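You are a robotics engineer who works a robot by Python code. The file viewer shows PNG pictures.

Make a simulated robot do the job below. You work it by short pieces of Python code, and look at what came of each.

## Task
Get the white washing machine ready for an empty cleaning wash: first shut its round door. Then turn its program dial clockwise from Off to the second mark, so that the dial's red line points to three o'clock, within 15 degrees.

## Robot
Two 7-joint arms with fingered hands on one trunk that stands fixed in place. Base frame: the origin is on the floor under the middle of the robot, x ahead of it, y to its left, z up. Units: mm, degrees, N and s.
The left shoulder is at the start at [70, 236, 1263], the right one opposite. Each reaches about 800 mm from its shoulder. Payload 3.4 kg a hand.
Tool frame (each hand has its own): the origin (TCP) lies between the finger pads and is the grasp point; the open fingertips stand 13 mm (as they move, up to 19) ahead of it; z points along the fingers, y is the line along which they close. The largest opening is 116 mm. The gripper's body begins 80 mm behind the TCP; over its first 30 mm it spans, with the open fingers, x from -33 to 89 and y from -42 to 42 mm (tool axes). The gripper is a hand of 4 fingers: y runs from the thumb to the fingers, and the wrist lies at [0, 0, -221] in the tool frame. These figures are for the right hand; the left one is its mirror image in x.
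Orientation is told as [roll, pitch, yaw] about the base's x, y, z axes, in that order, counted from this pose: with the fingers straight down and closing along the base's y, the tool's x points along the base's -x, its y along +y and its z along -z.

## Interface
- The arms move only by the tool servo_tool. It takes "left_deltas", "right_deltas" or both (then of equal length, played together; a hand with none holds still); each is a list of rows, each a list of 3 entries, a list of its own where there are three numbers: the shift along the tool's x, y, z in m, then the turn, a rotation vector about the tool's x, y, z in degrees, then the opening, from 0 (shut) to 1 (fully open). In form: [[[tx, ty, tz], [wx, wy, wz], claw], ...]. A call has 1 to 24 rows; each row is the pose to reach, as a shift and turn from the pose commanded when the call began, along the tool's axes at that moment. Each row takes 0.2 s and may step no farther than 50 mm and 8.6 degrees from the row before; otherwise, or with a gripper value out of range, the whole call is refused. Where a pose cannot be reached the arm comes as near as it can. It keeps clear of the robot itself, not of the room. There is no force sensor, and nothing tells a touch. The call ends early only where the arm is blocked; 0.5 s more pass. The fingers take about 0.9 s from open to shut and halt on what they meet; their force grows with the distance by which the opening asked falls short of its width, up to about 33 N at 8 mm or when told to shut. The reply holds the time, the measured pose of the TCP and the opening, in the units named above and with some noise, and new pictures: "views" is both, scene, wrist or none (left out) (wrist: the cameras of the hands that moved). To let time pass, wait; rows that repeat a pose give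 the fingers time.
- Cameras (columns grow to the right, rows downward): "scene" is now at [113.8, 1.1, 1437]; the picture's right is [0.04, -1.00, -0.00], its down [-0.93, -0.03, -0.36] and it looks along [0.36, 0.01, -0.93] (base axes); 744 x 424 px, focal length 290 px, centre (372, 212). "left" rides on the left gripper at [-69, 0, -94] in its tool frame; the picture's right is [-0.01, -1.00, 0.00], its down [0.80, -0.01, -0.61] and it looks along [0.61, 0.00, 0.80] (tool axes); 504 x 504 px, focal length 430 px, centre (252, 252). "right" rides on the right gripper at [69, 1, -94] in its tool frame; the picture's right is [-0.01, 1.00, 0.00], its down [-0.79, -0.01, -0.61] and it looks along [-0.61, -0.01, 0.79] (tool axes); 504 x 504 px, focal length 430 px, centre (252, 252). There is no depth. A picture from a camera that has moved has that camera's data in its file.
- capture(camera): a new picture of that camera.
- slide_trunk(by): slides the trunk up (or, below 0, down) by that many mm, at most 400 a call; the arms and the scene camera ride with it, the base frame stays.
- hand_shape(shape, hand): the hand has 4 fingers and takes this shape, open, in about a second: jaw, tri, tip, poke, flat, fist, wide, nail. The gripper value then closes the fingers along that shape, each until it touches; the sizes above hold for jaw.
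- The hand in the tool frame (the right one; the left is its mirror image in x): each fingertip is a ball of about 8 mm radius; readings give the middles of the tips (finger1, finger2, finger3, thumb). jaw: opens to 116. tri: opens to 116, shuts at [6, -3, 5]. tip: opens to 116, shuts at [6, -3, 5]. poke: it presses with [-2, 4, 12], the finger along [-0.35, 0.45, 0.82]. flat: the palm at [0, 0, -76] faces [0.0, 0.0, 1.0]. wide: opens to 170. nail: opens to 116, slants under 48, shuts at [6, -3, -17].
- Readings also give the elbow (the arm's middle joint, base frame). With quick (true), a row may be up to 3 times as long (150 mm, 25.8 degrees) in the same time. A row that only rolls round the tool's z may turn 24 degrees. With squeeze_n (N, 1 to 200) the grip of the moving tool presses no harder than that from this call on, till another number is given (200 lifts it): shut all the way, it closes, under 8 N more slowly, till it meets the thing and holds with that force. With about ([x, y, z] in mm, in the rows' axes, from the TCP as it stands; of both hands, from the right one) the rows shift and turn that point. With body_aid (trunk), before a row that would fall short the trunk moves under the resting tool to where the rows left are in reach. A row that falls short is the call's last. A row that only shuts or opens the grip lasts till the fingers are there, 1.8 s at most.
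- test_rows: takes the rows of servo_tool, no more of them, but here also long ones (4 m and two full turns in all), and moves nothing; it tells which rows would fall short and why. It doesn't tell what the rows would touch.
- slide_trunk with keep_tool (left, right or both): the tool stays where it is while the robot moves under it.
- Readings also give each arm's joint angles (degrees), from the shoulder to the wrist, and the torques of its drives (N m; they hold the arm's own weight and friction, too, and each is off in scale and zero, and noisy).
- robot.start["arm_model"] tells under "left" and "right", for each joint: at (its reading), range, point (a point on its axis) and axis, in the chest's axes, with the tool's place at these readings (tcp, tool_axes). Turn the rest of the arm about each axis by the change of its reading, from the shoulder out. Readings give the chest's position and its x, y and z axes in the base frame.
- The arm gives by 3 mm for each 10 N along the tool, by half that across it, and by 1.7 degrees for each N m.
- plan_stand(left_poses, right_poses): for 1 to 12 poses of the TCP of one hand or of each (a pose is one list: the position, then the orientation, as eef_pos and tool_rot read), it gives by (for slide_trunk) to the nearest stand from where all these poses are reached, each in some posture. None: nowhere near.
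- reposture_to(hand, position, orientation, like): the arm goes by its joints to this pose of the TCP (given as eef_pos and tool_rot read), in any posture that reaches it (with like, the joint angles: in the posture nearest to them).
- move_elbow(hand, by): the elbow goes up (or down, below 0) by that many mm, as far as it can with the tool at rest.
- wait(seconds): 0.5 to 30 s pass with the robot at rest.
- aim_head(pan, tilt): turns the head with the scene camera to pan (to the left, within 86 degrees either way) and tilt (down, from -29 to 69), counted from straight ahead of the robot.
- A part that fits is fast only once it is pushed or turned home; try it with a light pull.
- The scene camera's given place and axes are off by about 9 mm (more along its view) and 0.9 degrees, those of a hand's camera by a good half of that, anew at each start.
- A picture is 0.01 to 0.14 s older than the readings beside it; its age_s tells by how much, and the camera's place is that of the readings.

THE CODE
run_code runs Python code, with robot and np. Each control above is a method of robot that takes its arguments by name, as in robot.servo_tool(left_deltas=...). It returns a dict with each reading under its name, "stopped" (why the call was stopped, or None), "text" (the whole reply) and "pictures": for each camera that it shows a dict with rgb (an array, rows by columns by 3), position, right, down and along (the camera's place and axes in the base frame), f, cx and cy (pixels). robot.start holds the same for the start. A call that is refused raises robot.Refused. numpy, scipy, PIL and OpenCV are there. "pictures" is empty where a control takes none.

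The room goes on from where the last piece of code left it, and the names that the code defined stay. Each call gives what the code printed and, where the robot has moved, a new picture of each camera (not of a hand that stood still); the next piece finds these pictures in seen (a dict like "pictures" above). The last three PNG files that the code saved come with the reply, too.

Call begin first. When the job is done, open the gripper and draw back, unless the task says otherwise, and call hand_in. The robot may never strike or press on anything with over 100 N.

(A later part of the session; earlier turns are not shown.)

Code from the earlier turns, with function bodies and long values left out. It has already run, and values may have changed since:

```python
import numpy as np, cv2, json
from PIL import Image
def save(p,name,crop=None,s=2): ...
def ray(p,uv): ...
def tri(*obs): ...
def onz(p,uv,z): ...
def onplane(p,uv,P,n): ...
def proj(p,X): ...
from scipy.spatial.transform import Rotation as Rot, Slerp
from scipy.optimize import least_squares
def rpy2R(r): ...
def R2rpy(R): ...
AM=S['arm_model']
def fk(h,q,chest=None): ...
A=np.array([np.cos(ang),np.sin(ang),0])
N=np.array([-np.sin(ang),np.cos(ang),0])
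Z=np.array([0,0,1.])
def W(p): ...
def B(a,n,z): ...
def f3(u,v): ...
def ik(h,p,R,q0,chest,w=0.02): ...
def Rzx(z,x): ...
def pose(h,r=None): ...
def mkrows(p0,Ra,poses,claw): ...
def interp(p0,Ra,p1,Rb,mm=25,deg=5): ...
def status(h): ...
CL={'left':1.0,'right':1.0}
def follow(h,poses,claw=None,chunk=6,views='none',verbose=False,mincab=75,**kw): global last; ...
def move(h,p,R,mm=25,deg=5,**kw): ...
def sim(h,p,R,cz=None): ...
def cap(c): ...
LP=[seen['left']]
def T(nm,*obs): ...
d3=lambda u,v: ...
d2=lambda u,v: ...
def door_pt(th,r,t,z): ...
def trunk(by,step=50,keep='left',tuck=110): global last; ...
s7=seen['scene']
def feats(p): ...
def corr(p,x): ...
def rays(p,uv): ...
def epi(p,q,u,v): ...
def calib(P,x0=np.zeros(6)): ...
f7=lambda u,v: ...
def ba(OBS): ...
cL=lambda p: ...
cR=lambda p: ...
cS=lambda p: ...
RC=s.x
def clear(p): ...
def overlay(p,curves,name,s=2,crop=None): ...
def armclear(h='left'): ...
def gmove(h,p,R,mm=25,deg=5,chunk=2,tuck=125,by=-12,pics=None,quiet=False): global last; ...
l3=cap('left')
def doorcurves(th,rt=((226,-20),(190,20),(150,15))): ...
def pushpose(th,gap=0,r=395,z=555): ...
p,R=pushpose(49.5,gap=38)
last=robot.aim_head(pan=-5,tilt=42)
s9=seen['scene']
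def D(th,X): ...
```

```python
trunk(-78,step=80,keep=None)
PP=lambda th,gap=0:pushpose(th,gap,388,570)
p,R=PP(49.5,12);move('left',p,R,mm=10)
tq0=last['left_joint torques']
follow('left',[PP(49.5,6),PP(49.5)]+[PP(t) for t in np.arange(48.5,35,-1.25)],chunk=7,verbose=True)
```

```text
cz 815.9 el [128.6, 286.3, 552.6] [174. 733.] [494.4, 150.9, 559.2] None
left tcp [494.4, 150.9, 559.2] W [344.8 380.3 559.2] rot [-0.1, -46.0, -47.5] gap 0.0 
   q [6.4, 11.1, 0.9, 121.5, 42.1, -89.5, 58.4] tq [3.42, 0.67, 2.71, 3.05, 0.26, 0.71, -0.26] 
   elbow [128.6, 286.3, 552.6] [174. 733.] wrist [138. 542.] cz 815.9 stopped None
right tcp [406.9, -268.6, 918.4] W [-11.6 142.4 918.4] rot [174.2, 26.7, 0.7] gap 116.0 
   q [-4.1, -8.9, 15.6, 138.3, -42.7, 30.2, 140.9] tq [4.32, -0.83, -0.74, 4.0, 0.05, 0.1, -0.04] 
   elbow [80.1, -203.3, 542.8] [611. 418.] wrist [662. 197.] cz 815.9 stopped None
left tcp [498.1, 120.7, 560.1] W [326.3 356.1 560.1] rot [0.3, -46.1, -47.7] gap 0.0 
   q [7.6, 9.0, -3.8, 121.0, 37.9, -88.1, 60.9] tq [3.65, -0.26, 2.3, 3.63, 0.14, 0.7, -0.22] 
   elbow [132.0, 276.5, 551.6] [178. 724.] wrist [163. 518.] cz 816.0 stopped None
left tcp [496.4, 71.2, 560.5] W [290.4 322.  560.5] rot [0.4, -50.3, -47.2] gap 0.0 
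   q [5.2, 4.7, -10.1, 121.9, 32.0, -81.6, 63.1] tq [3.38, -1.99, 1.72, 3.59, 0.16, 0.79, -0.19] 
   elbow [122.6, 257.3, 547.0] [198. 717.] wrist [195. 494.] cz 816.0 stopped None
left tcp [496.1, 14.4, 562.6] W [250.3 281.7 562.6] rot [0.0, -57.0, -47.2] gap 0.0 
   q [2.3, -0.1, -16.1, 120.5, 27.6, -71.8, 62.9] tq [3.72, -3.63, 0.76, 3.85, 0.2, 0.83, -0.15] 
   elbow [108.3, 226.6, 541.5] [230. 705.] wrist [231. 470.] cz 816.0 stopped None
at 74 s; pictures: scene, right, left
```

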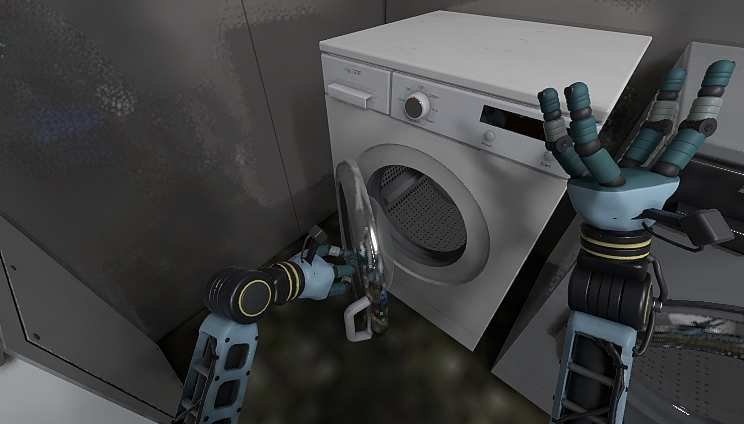

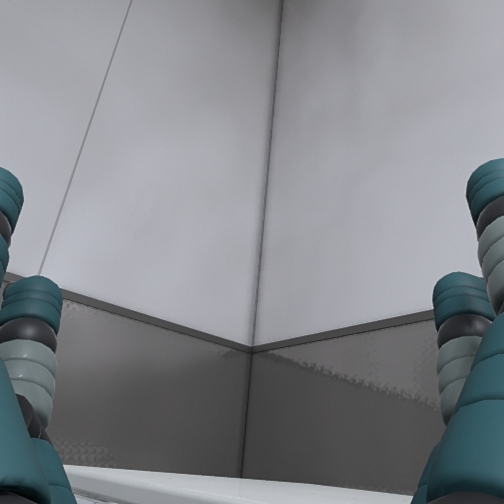

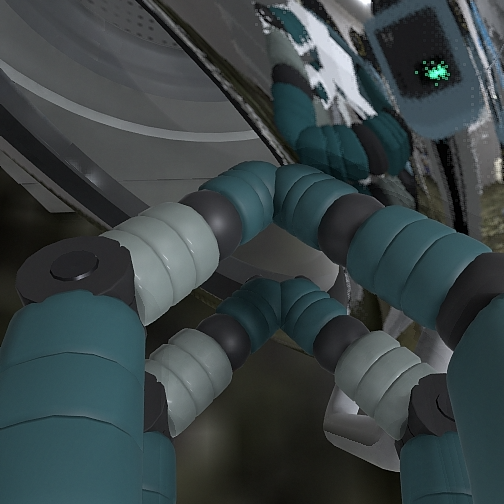

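```python
PP=lambda th,gap=0:pushpose(th,gap,394,570)
follow('left',[PP(t) for t in np.arange(34.75,11.5,-1.25)],chunk=7,verbose=True)
sA=cap('scene');RC[1]=438
overlay(cS(sA),doorcurves(12),'a.png',4,(280,110,540,360))
```

```text
left tcp [499.8, -46.4, 562.1] W [210.4 235.8 562.1] rot [-0.1, -64.6, -46.6] gap 0.0 
   q [0.1, -5.6, -22.5, 115.1, 22.8, -58.6, 61.9] tq [2.87, -5.72, 0.16, 3.79, 0.3, 0.85, -0.26] 
   elbow [95.2, 197.9, 544.5] [260. 694.] wrist [279. 438.] cz 816.0 stopped None
left tcp [520.4, -107.1, 565.6] W [182.5 178.  565.6] rot [0.1, -71.6, -46.4] gap 0.0 
   q [4.8, -7.6, -29.5, 104.1, 20.2, -43.8, 65.7] tq [3.44, -6.23, 0.01, 4.39, 0.17, 0.78, -0.14] 
   elbow [117.0, 187.1, 547.0] [252. 671.] wrist [334. 391.] cz 815.1 stopped None
left tcp [537.1, -146.8, 566.3] W [166.6 138.  566.3] rot [-0.2, -77.2, -45.2] gap 0.0 
   q [10.9, -8.0, -35.0, 93.4, 18.6, -31.2, 71.6] tq [4.37, -7.51, 0.7, 3.96, 0.17, 0.92, -0.23] 
   elbow [141.8, 181.6, 555.7] [240. 649.] wrist [374. 355.] cz 816.4 stopped None
at 79 s; pictures: scene, left, a.png
```

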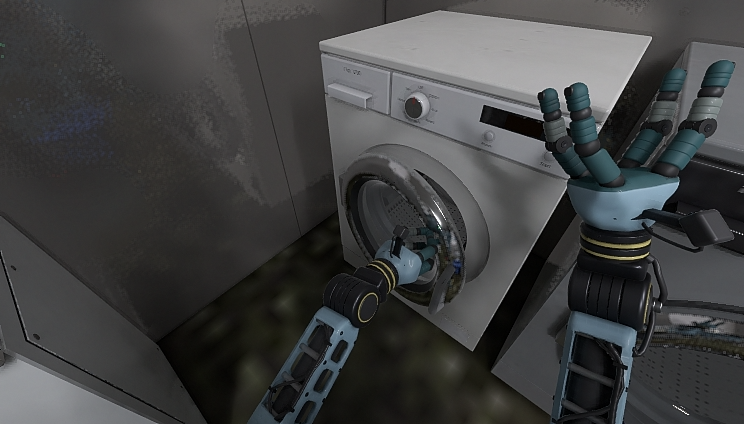

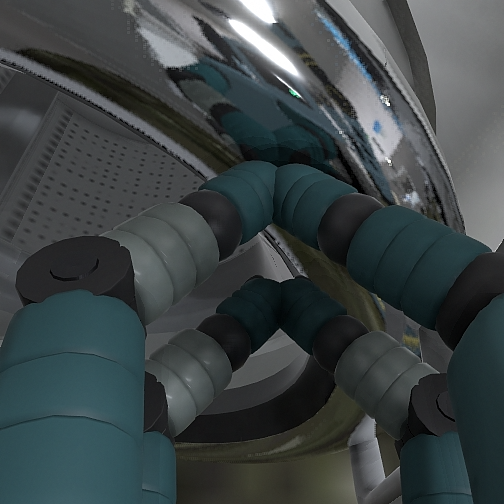

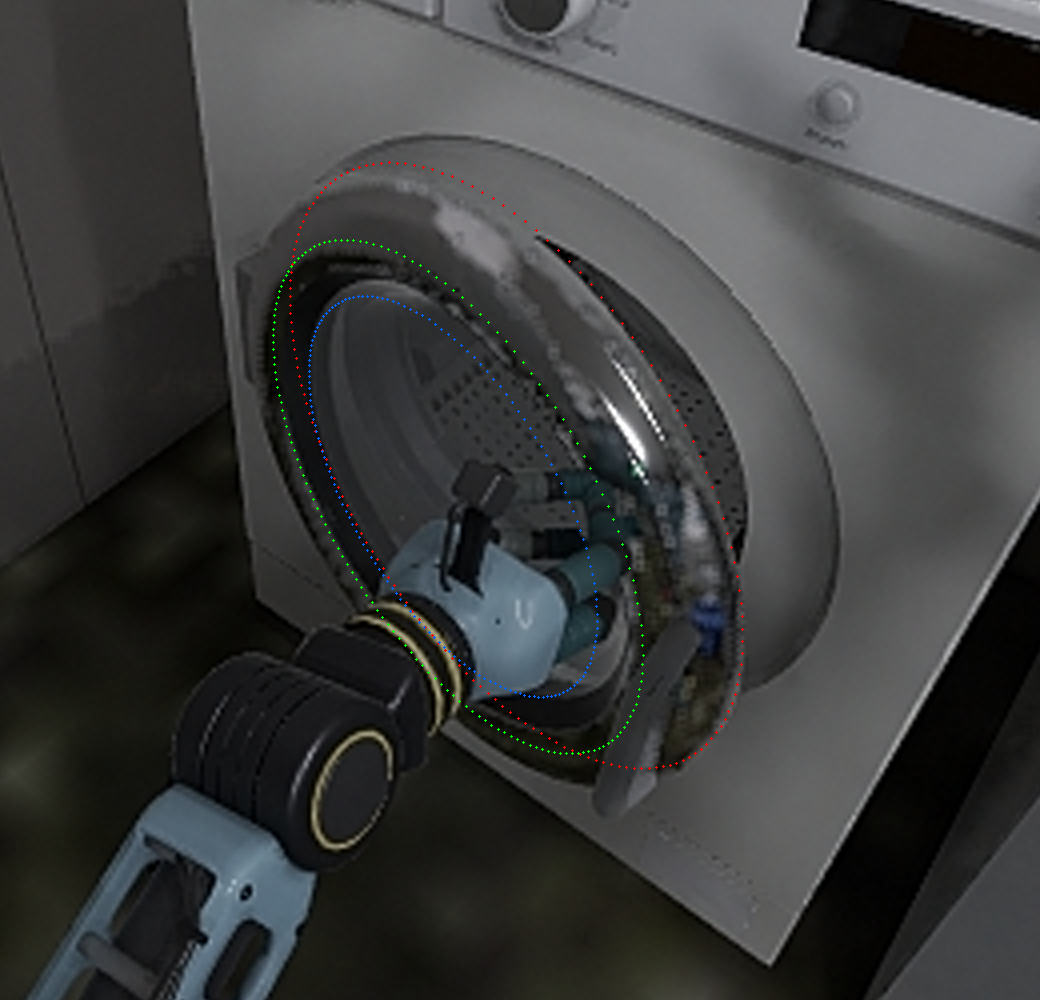

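```python
def PF(th,gap=0):
    c,e,m=door_pt(th,400,20+gap,572)
    R=Rzx(-N,-0.6*A-0.8*Z)
    return c+m*(8+19*0.6*abs(np.sin(np.radians(th))))-5*R[:,2],R
p0,Ra=pose('left');move('left',p0+12*N,Ra,mm=6)
p,R=PF(12,14);move('left',p,R,mm=8,deg=6,chunk=8)
follow('left',[PF(12,7)]+[PF(t) for t in np.arange(12,3.9,-1)],chunk=5,verbose=True)
sA=cap('scene')
overlay(cS(sA),doorcurves(4),'a.png',4,(280,110,540,360))
```

```text
left tcp [530.4, -139.4, 566.8] W [167.  148.  566.8] rot [-0.4, -77.1, -45.2] gap 0.0 
   q [9.0, -6.4, -35.0, 96.5, 18.9, -31.9, 71.5] tq [3.67, -6.69, 1.0, 4.31, 0.14, 0.98, -0.25] 
   elbow [135.9, 190.6, 550.3] [236. 660.] wrist [363. 368.] cz 816.4 stopped None
left tcp [527.3, -141.4, 572.0] W [163.4 148.7 572. ] rot [-89.8, -53.1, 44.3] gap 0.0 
   q [6.4, -5.4, -35.2, 91.6, 45.3, -14.1, 81.9] tq [3.81, -6.59, 0.7, 4.39, 0.12, 0.79, -0.23] 
   elbow [121.8, 195.5, 549.7] [242. 673.] wrist [360. 373.] cz 816.7 stopped None
left tcp [546.1, -174.4, 573.9] W [153.7 112.  573.9] rot [-89.8, -53.1, 44.3] gap 0.0 
   q [14.5, -7.7, -39.8, 81.7, 35.9, -9.1, 94.9] tq [4.0, -8.6, 1.92, 4.46, -0.06, 0.75, -0.23] 
   elbow [160.3, 179.4, 561.3] [231. 635.] wrist [398. 336.] cz 816.9 stopped None
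left tcp [567.9, -204.9, 572.2] W [147.8  75.  572.2] rot [-89.8, -53.0, 44.4] gap 0.0 
   q [25.0, -8.4, -47.5, 70.7, -15.8, -4.2, 155.6] tq [5.57, -8.81, 3.24, 4.04, -0.08, 0.83, -0.28] 
   elbow [203.7, 174.7, 581.7] [214. 601.] wrist [431. 300.] cz 815.9 stopped None
at 87 s; pictures: scene, left, a.png
```

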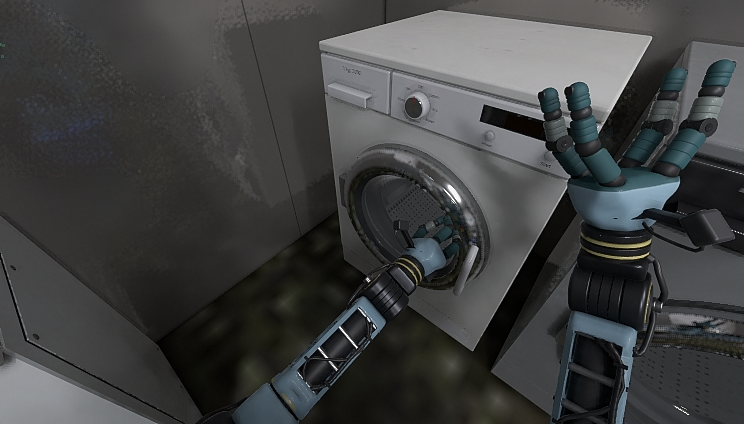

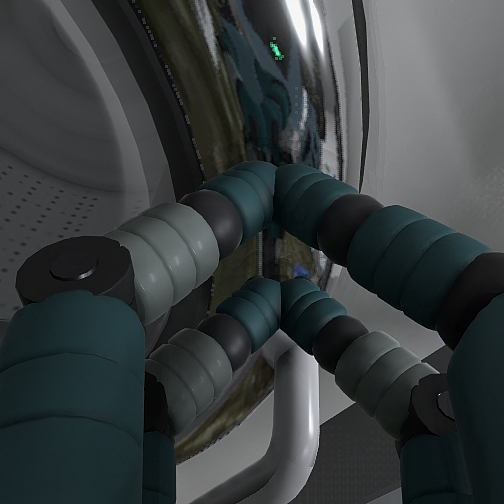

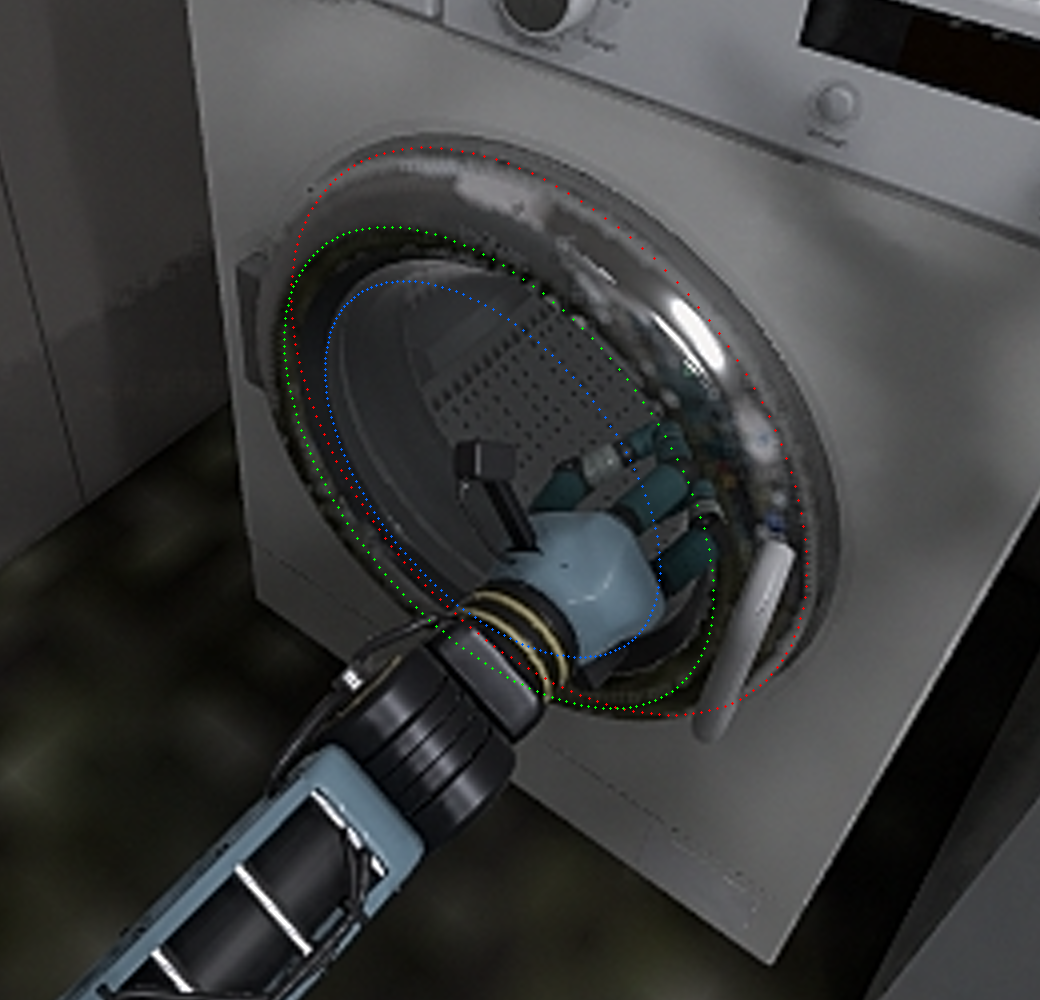

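```python
def jac(h,q):
    q=np.array(q,float);J=np.zeros((3,7));p0=fk(h,q)[0]
    for i in range(7):
        d=q.copy();d[i]+=0.1;J[:,i]=(fk(h,d)[0]-p0)/1000/np.radians(0.1)
    return J
def force(h,tq0):
    J=jac(h,last[h+'_joint angles']);dt=np.array(last[h+'_joint torques'])-tq0
    return np.linalg.lstsq(J.T[:4],dt[:4],rcond=None)[0]
tq0=np.array(last['left_joint torques']);n_cmd=W(last['left_eef_pos'])[1]
LOG=[]
def step(d):
    global last,n_cmd
    last=robot.servo_tool(left_deltas=[[[0,0,d/1000],[0,0,0],0.0]],views='none');n_cmd-=d
    w=W(last['left_eef_pos']);F=force('left',tq0);tz=np.mean([t[2] for t in last['left_fingertips']])
    print('cmd %.1f meas %s lag %.1f F(a,n,z) %s tipz %.1f'%(n_cmd,w.round(1),w[1]-n_cmd,np.array([F@A,F@N,F[2]]).round(0),tz),last['left_joint angles'][4:],last['stopped'])
    return w[1]-n_cmd,np.linalg.norm(F)
for i in range(12):
    lag,F=step(3)
    if lag>6 or F>25 or last['stopped']: break
```

```text
cmd 72.0 meas [148.1  73.8 572.9] lag 1.8 F(a,n,z) [0. 3. 0.] tipz 3.9 [-18.9, -3.9, 159.0] None
cmd 69.0 meas [149.8  70.1 572.1] lag 1.1 F(a,n,z) [0. 1. 1.] tipz 3.9 [-18.8, -3.5, 158.9] None
cmd 66.0 meas [149.7  70.2 572. ] lag 4.2 F(a,n,z) [1. 2. 0.] tipz 3.9 [-18.8, -3.6, 158.8] stopped in row 1 (left hand): the arm was blocked (arm near the robot's body); the commanded pose is now the measured one
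at 90 s; pictures: scene, left
```

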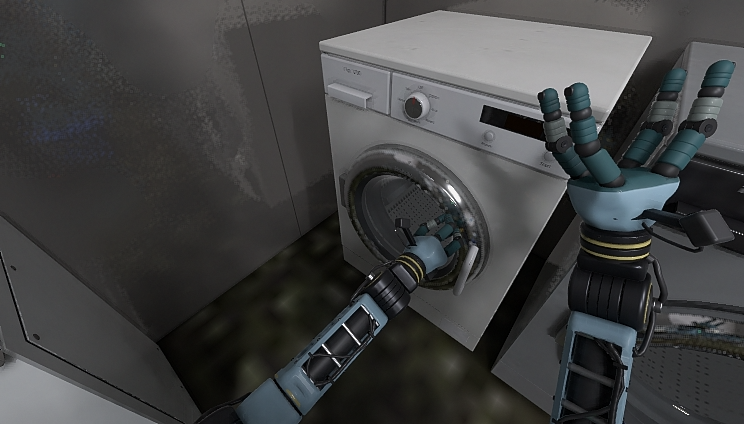

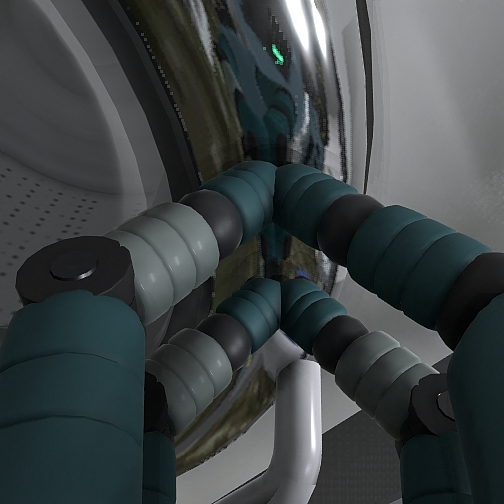

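```python
p0,Ra=pose('left');move('left',p0+15*N,Ra,mm=8)
trunk(-30,keep='left')
last=robot.move_elbow(hand='left',by=50);status('left');print(armclear())
print(robot.test_rows(left_deltas=[[[0,0,d/1000],[0,0,0],0.0] for d in (20,30,40,50,60,70)])['text'])
```

```text
left tcp [561.8, -198.9, 572.4] W [147.7  83.5 572.4] rot [-89.9, -53.1, 44.3] gap 0.0 
   q [24.4, -6.7, -48.4, 73.3, -18.1, -5.3, 158.7] tq [4.97, -7.39, 3.51, 4.37, -0.12, 0.92, -0.25] 
   elbow [196.8, 182.3, 578.8] [210. 611.] wrist [425. 307.] cz 816.5 stopped None
 cz 787.1 el [205.3, 191.3, 553.7] [198. 612.] [561.4, -198.4, 572.9] None
left tcp [561.4, -198.4, 572.9] W [147.8  84.2 572.9] rot [-89.9, -53.1, 44.3] gap 0.0 
   q [26.4, -5.0, -49.9, 78.6, -12.3, -10.7, 155.9] tq [5.39, -7.01, 4.01, 3.88, -0.21, 0.92, -0.19] 
   elbow [205.3, 191.3, 553.7] [198. 612.] wrist [424. 308.] cz 787.1 stopped None
right tcp [406.5, -269.3, 888.3] W [-12.4 142.2 888.3] rot [174.3, 26.7, 0.7] gap 116.0 
   q [-4.2, -9.3, 15.6, 138.3, -42.8, 30.7, 140.8] tq [4.06, -0.55, -0.59, 3.87, 0.18, 0.21, -0.01] 
   elbow [77.3, -199.0, 515.9] [607. 423.] wrist [661. 197.] cz 787.1 stopped None
left tcp [561.5, -198.4, 572.9] W [147.8  84.1 572.9] rot [-90.0, -53.0, 44.4] gap 0.0 
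   q [29.4, -2.7, -53.8, 78.8, -23.5, -11.8, 171.9] tq [5.96, -6.45, 4.3, 4.13, -0.25, 0.69, -0.18] 
   elbow [217.7, 197.8, 558.5] [187. 608.] wrist [425. 307.] cz 784.7 stopped None
185
left hand would fall short: row 4, 5, 6 (row 4: the arm would meet the robot's body; short by 10.0 mm and 0.0 degrees; another posture of the arm reaches the last pose; with body_aid the robot looks for a place from which the rows are in reach)
left fingertips at the last pose, as now bent (base frame): [[626.0, -240.0, 584.0], [608.0, -257.0, 555.0], [603.0, -262.0, 561.0], [620.0, -244.0, 589.0]]
at 93 s; pictures: scene, right, left
```

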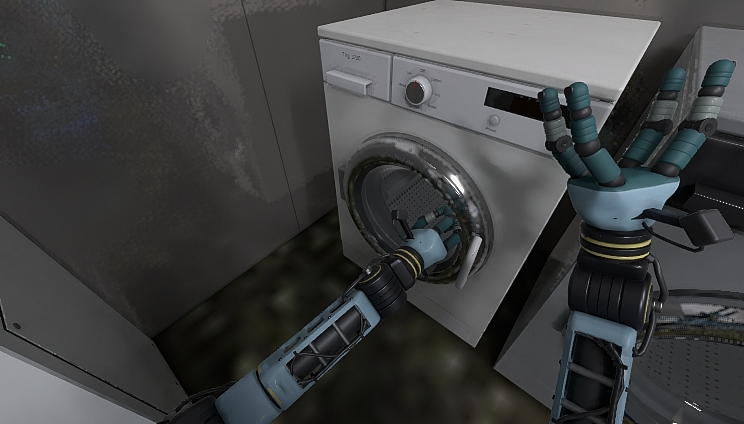

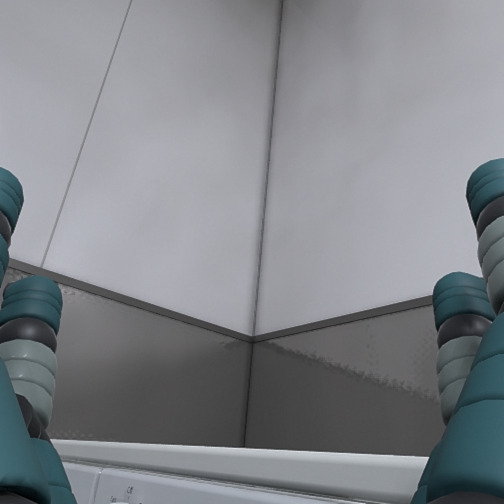

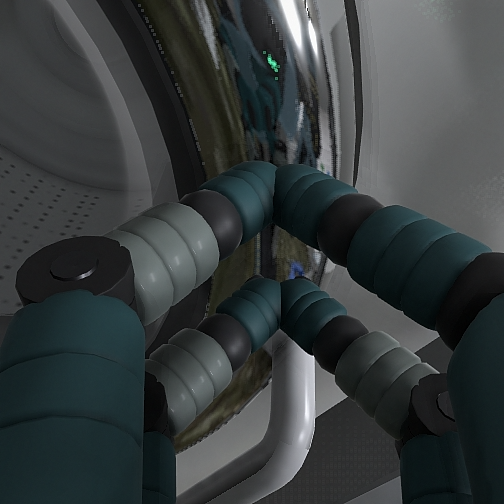

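```python
def Rdir(yaw,pitch,roll):
    y,p=np.radians([yaw,pitch]);R=Rzx([np.cos(y)*np.cos(p),np.sin(y)*np.cos(p),-np.sin(p)],-Z)
    return R@Rot.from_rotvec([0,0,np.radians(roll)]).as_matrix()
p0,Ra=pose('left')
print(np.degrees(Rot.from_matrix(Rdir(-45.5,0,0).T@Ra).as_rotvec()))
sg=np.sign(Rot.from_matrix(Rdir(-45.5,0,0).T@Ra).as_rotvec()[2])
def ikel(h,p,R,ey,q0,ch):
    lo,hi=np.array(AM[h]['range']).T
    def f(q):
        pp,RR,pts=fk(h,q,ch)
        return np.r_[pp-p,np.degrees(Rot.from_matrix(RR@R.T).as_rotvec())*5,0.01*(q-q0),0.05*(pts[3][1]-ey)]
    s=least_squares(f,np.clip(q0,lo+1,hi-1),bounds=(lo,hi));return s.x,np.linalg.norm(s.fun[:6])
for yaw,pitch,roll in ((-45.5,0,37),(-45.5,8,20),(-55,0,20),(-55,8,20),(-55,8,0),(-58,0,0),(-50,12,10)):
    R=Rdir(yaw,pitch,roll*sg)
    q,e=ikel('left',B(146,30,572),R,215,np.array([35,0,-55,65,-20,-10,140.]),last['chest position'])
    t=robot.test_rows(left_deltas=mkrows(p0,Ra,[(B(146,n,572),R) for n in (90,60,45,30,15)],0))['text'].split('\n')[0]
    print(yaw,pitch,roll,q.round(0),round(e,1),fk('left',q)[2][3].round(0),t)
```

```text
[  0.097   0.032 -37.   ]
-45.5 0 37 [ 35. -16. -47.  57. -29.  -4. 172.] 0.3 [233. 141. 587.] left hand would fall short: row 4, 5 (row 4: the arm would meet the robot's body; short by 16.0 mm and 0.0 degrees; another posture of the arm reaches the last pose; with body_aid the robot looks for a place from which the rows are in reach)
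-45.5 8 20 [ 50.  -7. -69.  62. -18. -18. 172.] 0.1 [280. 175. 621.] every row is in reach
-55 0 20 [ 58.  -5. -82.  53.  78.  12.  90.] 0.1 [298. 184. 644.] every row is in reach
-55 8 20 [ 58.  -4. -78.  58.  -6.  -6. 172.] 0.1 [302. 190. 647.] every row is in reach
-55 8 0 [ 60.  -3. -81.  58. -22.  -6. 172.] 0.1 [306. 192. 655.] every row is in reach
-58 0 0 [ 57.  -5. -79.  51.  47.  10.  99.] 0.1 [297. 183. 642.] every row is in reach
-50 12 10 [ 63.  -4. -85.  62.  -6. -16. 172.] 0.1 [312. 190. 666.] every row is in reach
at 93 s; pictures: scene
```

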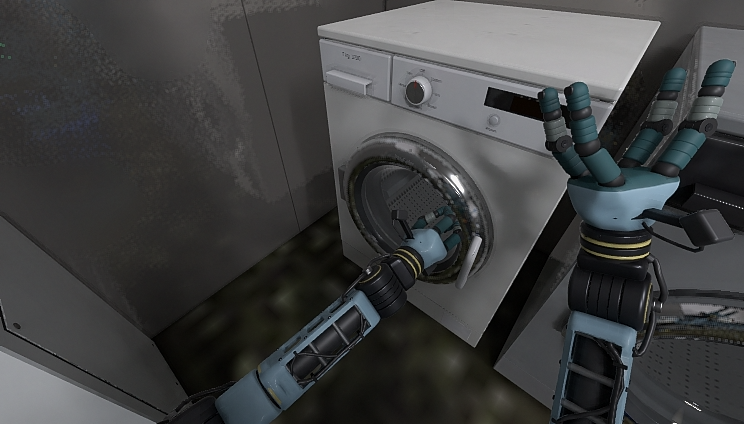

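```python
Rf=Rdir(-47,8,-18)
move('left',B(146,88,563),Rf,mm=5,deg=4)
last=robot.move_elbow(hand='left',by=25);status('left')
p0,Ra=pose('left')
print(robot.test_rows(left_deltas=mkrows(p0,Ra,[(B(146,n,563),Rf) for n in (60,45,30,15)],0))['text'].split('\n')[0])
move('left',B(146,76,563),Rf,mm=4)
tq0=np.array(last['left_joint torques']);n_cmd=W(last['left_eef_pos'])[1]
def step(d):
    global last,n_cmd
    v=pose('left')[1].T@(-N)*d/1000
    last=robot.servo_tool(left_deltas=[[list(map(float,v)),[0,0,0],0.0]],views='none');n_cmd-=d
    w=W(last['left_eef_pos']);F=force('left',tq0);tz=[t[2] for t in last['left_fingertips']]
    print('cmd %.1f meas %s lag %.1f F(a,n,z) %s'%(n_cmd,w.round(1),w[1]-n_cmd,np.array([F@A,F@N,F[2]]).round(0)),tz,last['left_joint angles'][4:],last['stopped'])
    return w[1]-n_cmd,np.linalg.norm(F)
for i in range(14):
    lag,F=step(3)
    if lag>7 or F>25 or last['stopped']: break
```

```text
left tcp [556.5, -196.7, 562.5] W [145.5  88.8 562.5] rot [-65.2, -70.5, 19.6] gap 0.0 
   q [38.5, 3.3, -63.8, 82.3, -10.2, -21.9, 153.7] tq [6.35, -5.43, 6.35, 3.88, -0.28, 0.81, -0.22] 
   elbow [250.6, 228.0, 578.7] [147. 606.] wrist [422. 310.] cz 785.0 stopped None
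left tcp [556.1, -197.1, 562.8] W [144.9  88.8 562.8] rot [-65.4, -70.4, 19.8] gap 0.0 
   q [45.7, 6.1, -72.7, 82.3, -18.2, -23.7, 171.9] tq [6.54, -4.43, 7.93, 2.8, -0.27, 0.5, -0.2] 
   elbow [271.4, 236.4, 599.6] [135. 598.] wrist [422. 310.] cz 786.7 stopped None
every row is in reach
left tcp [569.5, -205.0, 563.4] W [148.9  73.8 563.4] rot [-65.2, -70.5, 19.6] gap 0.0 
   q [44.0, 2.5, -68.4, 77.7, -14.3, -21.1, 164.0] tq [6.24, -6.28, 7.71, 3.03, -0.25, 0.66, -0.16] 
   elbow [266.1, 222.0, 594.8] [150. 591.] wrist [433. 295.] cz 785.2 stopped None
cmd 70.8 meas [148.3  70.6 562.2] lag -0.2 F(a,n,z) [1. 1. 0.] [5.4, 4.2, 3.2, 2.9] [-14.2, -20.8, 163.8] None
cmd 67.8 meas [145.9  68.2 563.1] lag 0.5 F(a,n,z) [-0.  1. -0.] [5.4, 4.2, 3.2, 2.9] [-12.8, -20.3, 160.4] None
cmd 64.8 meas [148.5  66.4 563.6] lag 1.6 F(a,n,z) [-1.  1.  0.] [5.4, 4.2, 3.2, 2.9] [-11.5, -19.7, 157.7] None
cmd 61.8 meas [146.5  64.1 563.4] lag 2.3 F(a,n,z) [-2. -8. -1.] [4.4, 4.2, 3.2, 3.7] [-11.0, -19.2, 155.6] None
cmd 58.8 meas [146.7  63.8 563.2] lag 5.0 F(a,n,z) [ -3. -13.  -2.] [4.4, 4.2, 3.2, 3.7] [-10.8, -18.8, 153.7] None
cmd 55.8 meas [147.9  64.7 563. ] lag 8.9 F(a,n,z) [ -4. -23.  -1.] [4.4, 4.2, 3.2, 3.7] [-10.3, -18.3, 151.3] None
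at 101 s; pictures: scene, left
```

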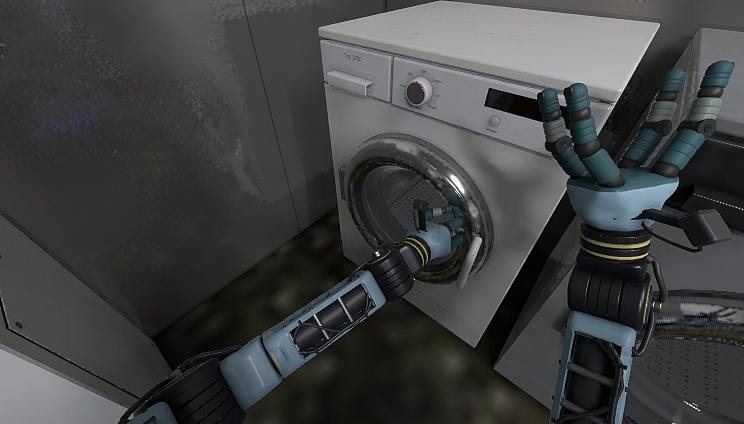

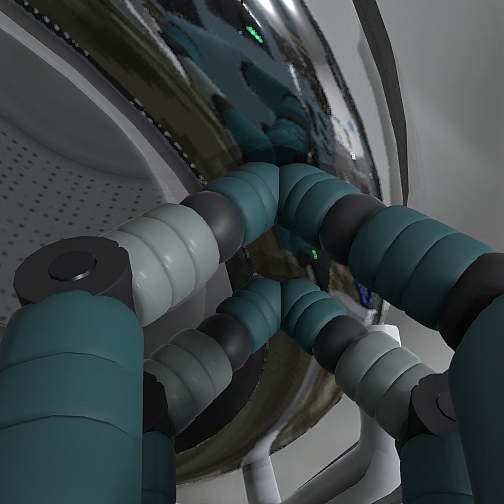

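```python
sB=seen['scene'];lB=seen['left']
for i in range(6):
    lag,F=step(2)
    if lag>16 or F>48 or last['stopped'] or W(last['left_eef_pos'])[1]<60: break
```

```text
cmd 53.8 meas [148.2  64.5 562.9] lag 10.7 F(a,n,z) [ -2. -25.   2.] [3.6, 4.2, 3.2, 3.7] [-9.3, -18.0, 148.9] None
cmd 51.8 meas [148.3  64.3 562.8] lag 12.5 F(a,n,z) [ -1. -34.   2.] [3.6, 4.2, 3.2, 3.7] [-9.7, -17.7, 148.7] None
cmd 49.8 meas [149.1  63.9 562.5] lag 14.1 F(a,n,z) [ -1. -39.   2.] [3.2, 4.2, 3.2, 3.2] [-10.0, -17.5, 148.6] None
cmd 47.8 meas [149.1  63.5 562.5] lag 15.7 F(a,n,z) [  0. -43.   3.] [3.2, 4.2, 3.2, 3.2] [-10.4, -17.2, 148.5] None
cmd 45.8 meas [148.2  62.1 561.9] lag 16.3 F(a,n,z) [  0. -49.   3.] [3.2, 4.2, 3.2, 3.2] [-10.7, -17.0, 148.5] None
at 104 s; pictures: scene
```

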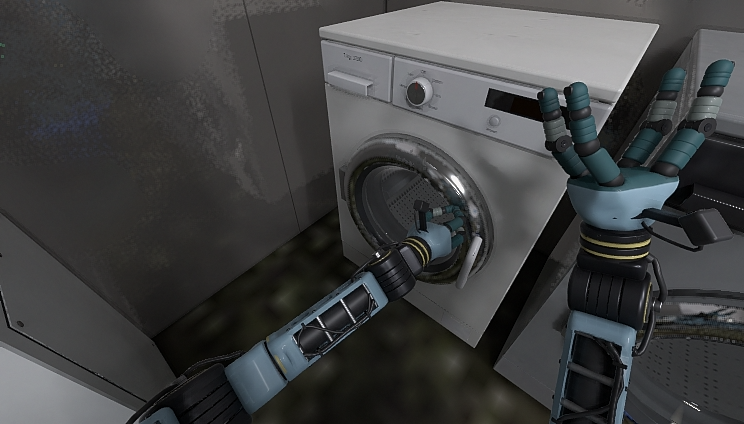

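```python
sC=cap('scene');lC=cap('left')
for d in (-8,-6,-4,-3,-3,-6): step(d)
move('left',B(150,130,570),Rf,mm=15)
sD=cap('scene');lD=cap('left')
ims=[cv2.resize(s['rgb'][120:310,325:510].astype(np.uint8),None,fx=4,fy=4,interpolation=cv2.INTER_CUBIC) for s in (sC,sD)]
Image.fromarray(np.hstack(ims)).save('a.png')
Image.fromarray(np.hstack([lB['rgb'],lC['rgb']]).astype(np.uint8)).save('b.png')
```

```text
cmd 53.8 meas [148.3  62.3 561.9] lag 8.5 F(a,n,z) [ -2. -25.   1.] [3.2, 4.2, 3.2, 3.2] [-9.6, -17.6, 148.3] None
cmd 59.8 meas [147.4  64.6 563.2] lag 4.8 F(a,n,z) [ -5. -11.  -2.] [3.2, 4.2, 3.2, 3.2] [-8.3, -18.3, 148.1] None
cmd 63.8 meas [146.6  65.6 562.4] lag 1.8 F(a,n,z) [-1.  3.  0.] [4.2, 4.2, 3.2, 2.8] [-7.3, -18.8, 147.9] None
cmd 66.8 meas [149.   67.4 563. ] lag 0.6 F(a,n,z) [-1.  6.  1.] [4.2, 4.2, 3.2, 2.8] [-6.8, -19.3, 147.7] None
cmd 69.8 meas [149.2  70.1 563. ] lag 0.3 F(a,n,z) [-1.  5.  0.] [4.2, 4.2, 3.2, 2.8] [-6.7, -19.7, 147.6] None
cmd 75.8 meas [147.5  77.3 564.1] lag 1.5 F(a,n,z) [-1.  6.  0.] [4.2, 4.2, 3.2, 2.8] [-6.7, -20.4, 147.4] None
left tcp [532.2, -164.2, 570.9] W [150.9 129.  570.9] rot [-66.1, -70.1, 20.0] gap 0.0 
   q [32.7, 9.9, -60.6, 94.6, -4.7, -24.8, 146.1] tq [5.31, -4.46, 6.99, 3.63, -0.32, 0.82, -0.25] 
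   elbow [230.2, 259.0, 565.2] [126. 643.] wrist [384. 350.] cz 786.1 stopped None
at 110 s; pictures: scene, right, left, a.png, b.png
```

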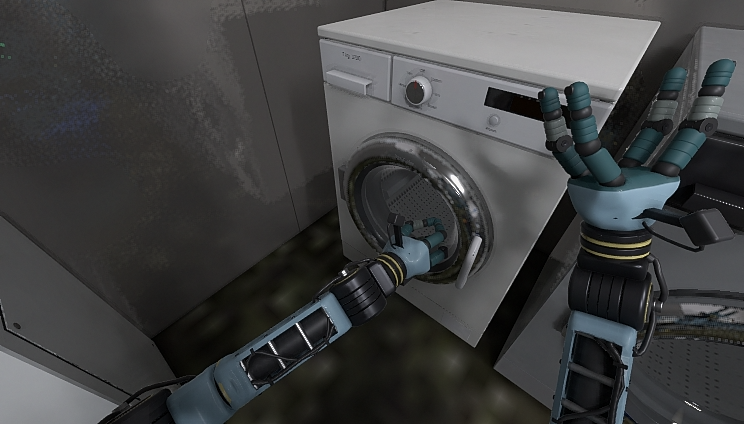

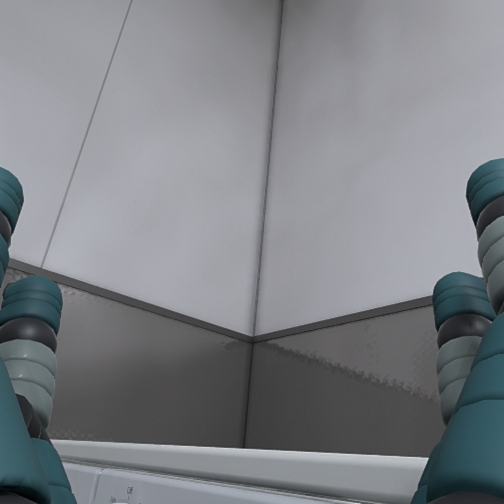

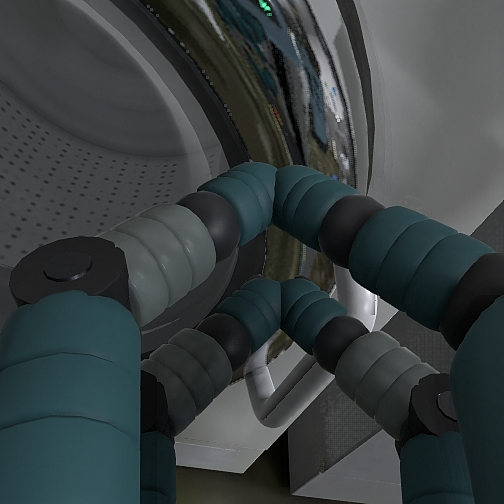

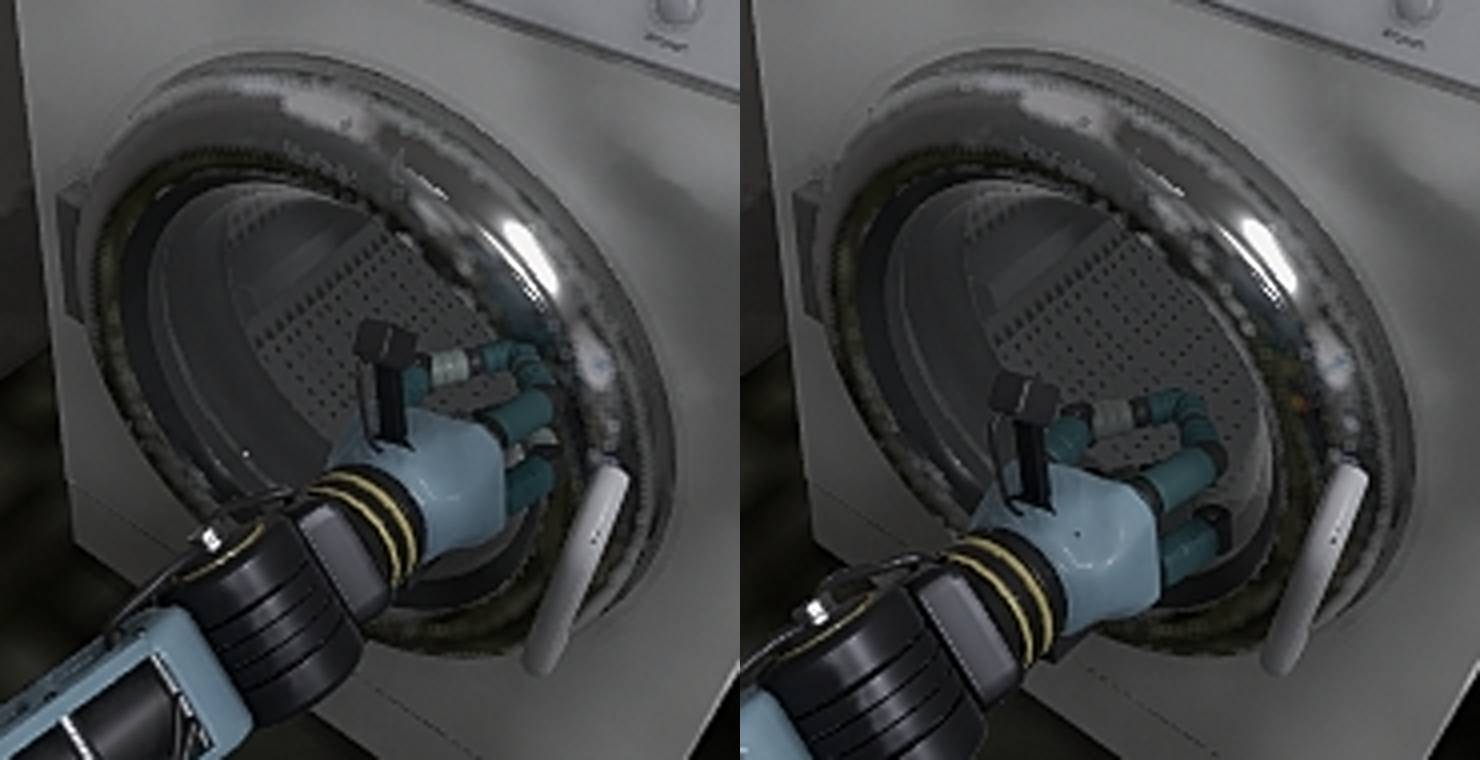

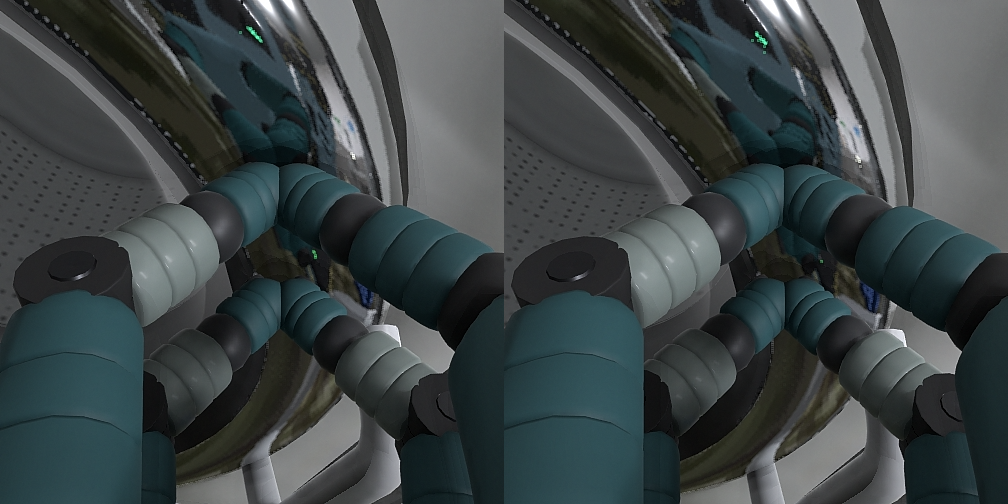

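```python
gmove('left',B(230,170,620),Rdir(-45.5,30,0),mm=20,quiet=True)
trunk(160,step=80,keep=None)
CL['left']=1.0
gmove('left',B(285,110,790),Rdir(-45.5,50,0),mm=20,quiet=True)
last=robot.wait(seconds=0.6)
l4=cap('left');LP.append(l4);save(l4,'a.png',None,3)
```

```text
HALT None 2.774513811694254 (np.float64(76.65487590492856), np.float64(642.9414250214371))
left tcp [542.6, -134.7, 585.1] W [179.  142.8 585.1] rot [-38.3, -70.6, -7.5] gap 0.0 
   q [45.1, 18.2, -66.9, 100.2, 9.2, -33.6, 142.6] tq [6.29, -2.36, 8.25, 2.45, -0.31, 0.76, -0.26] 
   elbow [267.9, 296.6, 601.5] [ 77. 643.] wrist [363. 358.] cz 786.4 stopped None
 cz 863.6 el [260.1, 286.9, 669.4] [ 88. 641.] [542.0, -135.5, 663.9] None
 cz 943.5 el [244.8, 277.1, 736.7] [103. 645.] [542.8, -136.5, 745.3] None
left tcp [542.8, -136.5, 745.3] W [177.9 141.4 745.3] rot [-38.2, -70.5, -7.7] gap 0.0 
   q [36.7, 13.7, -57.6, 100.0, 13.6, -35.4, 127.7] tq [6.3, -4.32, 7.65, 3.48, -0.21, 0.8, -0.18] 
   elbow [244.8, 277.1, 736.7] [103. 645.] wrist [363. 357.] cz 943.5 stopped None
right tcp [406.8, -269.5, 1048.8] W [ -12.3  141.8 1048.8] rot [174.2, 26.6, 0.8] gap 116.0 
   q [-4.0, -8.8, 15.5, 138.4, -42.6, 30.0, 140.9] tq [4.81, 0.25, -0.63, 4.29, 0.06, 0.07, 0.06] 
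   elbow [78.3, -203.5, 671.5] [611. 419.] wrist [662. 197.] cz 943.5 stopped None
left tcp [640.3, -83.0, 790.2] W [284.9 111.2 790.2] rot [0.0, -40.0, -45.3] gap 116.0 
   q [67.1, 0.1, -48.0, 65.6, 46.7, -73.4, 92.1] tq [8.9, -3.34, 6.78, 2.12, -0.13, 0.62, -0.18] 
   elbow [330.7, 213.8, 857.2] [161. 540.] wrist [429. 276.] cz 945.7 stopped None
at 123 s; pictures: scene, right, left, a.png
```

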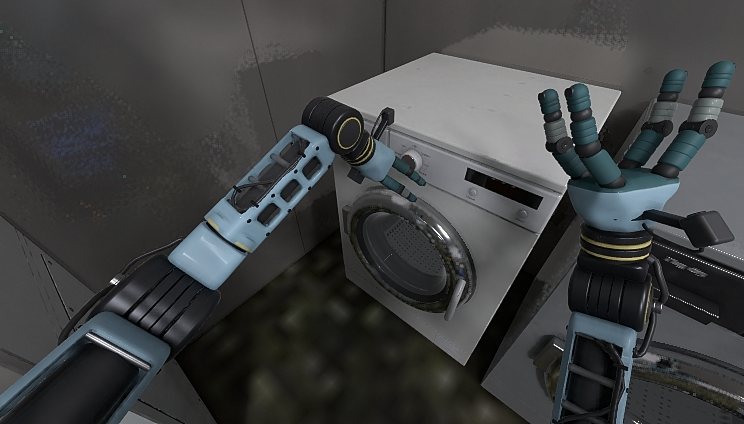

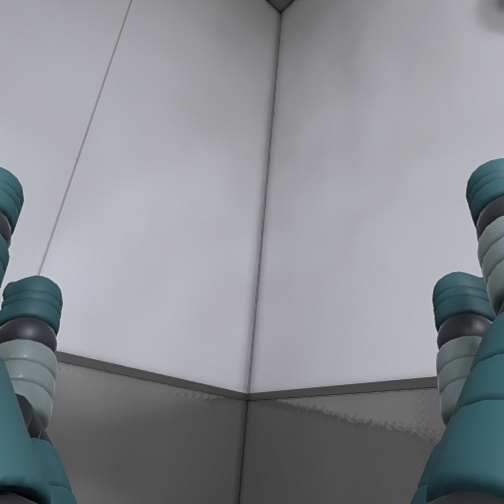

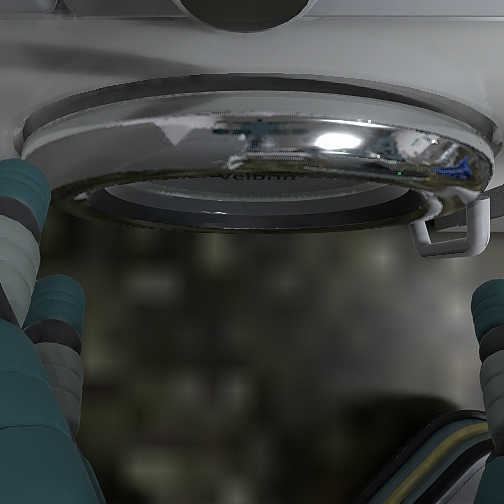

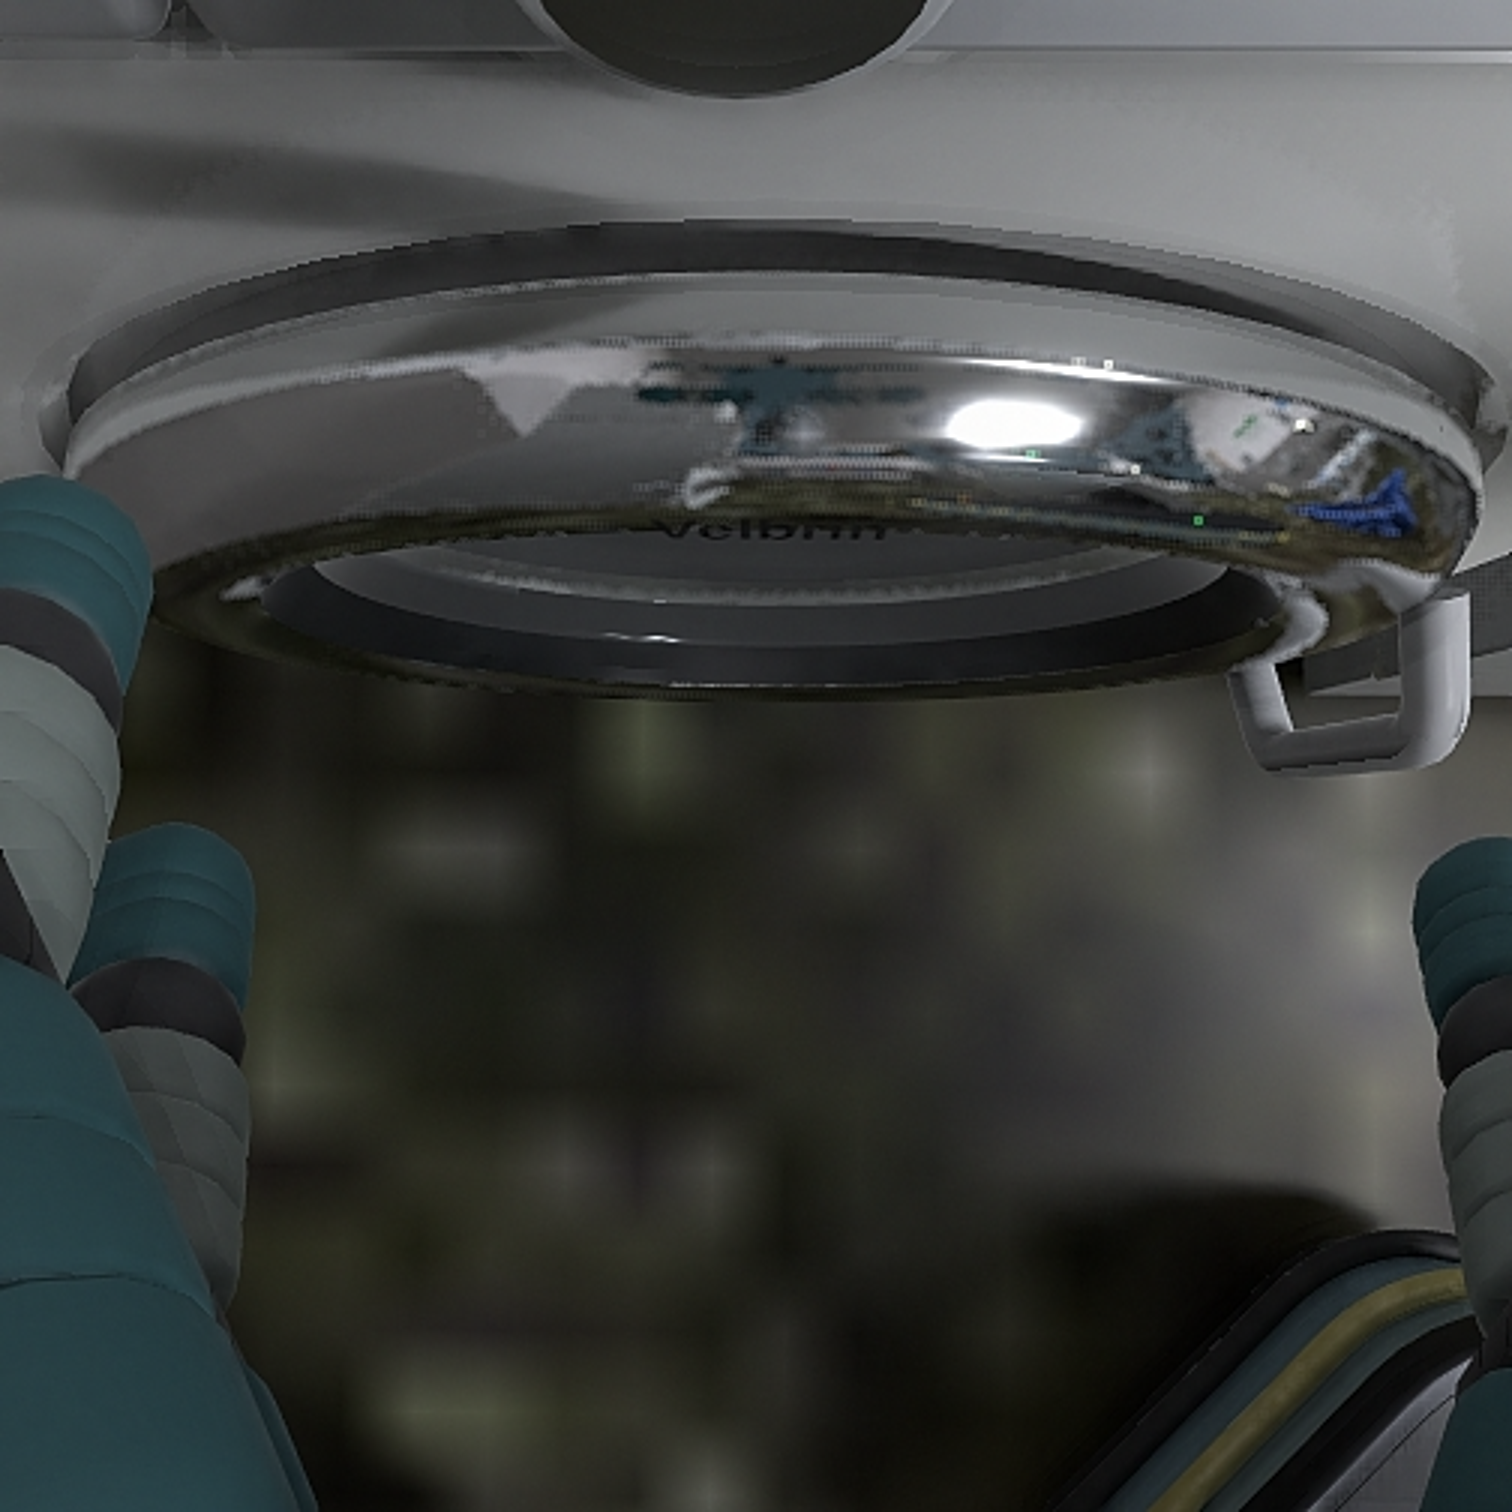

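```python
from scipy.ndimage import map_coordinates, gaussian_filter
g=gaussian_filter(l4['rgb'].astype(float).mean(2),(0.6,1.0))
def edge(guess,sign):
    gx=np.array(guess)/3;co=np.polyfit(gx[:,0],gx[:,1],4);out=[]
    for x in np.arange(50,460,8):
        ys=np.polyval(co,x)+np.arange(-3,3.01,0.1);v=map_coordinates(g,[ys,np.full_like(ys,x)],order=3)
        k=np.argmax(sign*np.gradient(v));out.append((x+0.5,ys[k]+0.5))
    return np.array(out)
E1=edge([(80,362),(150,320),(300,266),(500,234),(780,219),(1100,244),(1300,296),(1480,378)],-1)
E2=edge([(75,425),(150,372),(300,320),(500,286),(780,271),(1100,292),(1300,342),(1400,385),(1470,440)],1)
c4=cL(l4)
def fitc(E,Rr):
    def f(x):
        n=N*np.cos(np.radians(x[2]))+A*np.sin(np.radians(x[2]));C=B(x[0],x[1],438)
        P=np.array([onplane(c4,uv,C,n) for uv in E]);return np.r_[np.linalg.norm(P-C,axis=1)-x[3],(x[0]-294)*2]
    s=least_squares(f,[294,5,0,Rr],loss='soft_l1');return s.x,np.median(np.abs(s.fun))
print(fitc(E1,238),fitc(E2,230))
overlay(c4,[([onplane(c4,uv,B(0,5,0),N) for uv in E1],(255,0,0)),([onplane(c4,uv,B(0,5,0),N) for uv in E2],(0,255,0))],'a.png',3,(0,40,504,270))
```

```text
(array([294.291,  -0.505,  -0.643, 228.72 ]), np.float64(0.4470504874356891)) (array([294.097,   8.055,  -0.891, 224.773]), np.float64(0.2601979703720474))
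at 123 s; pictures: a.png
```

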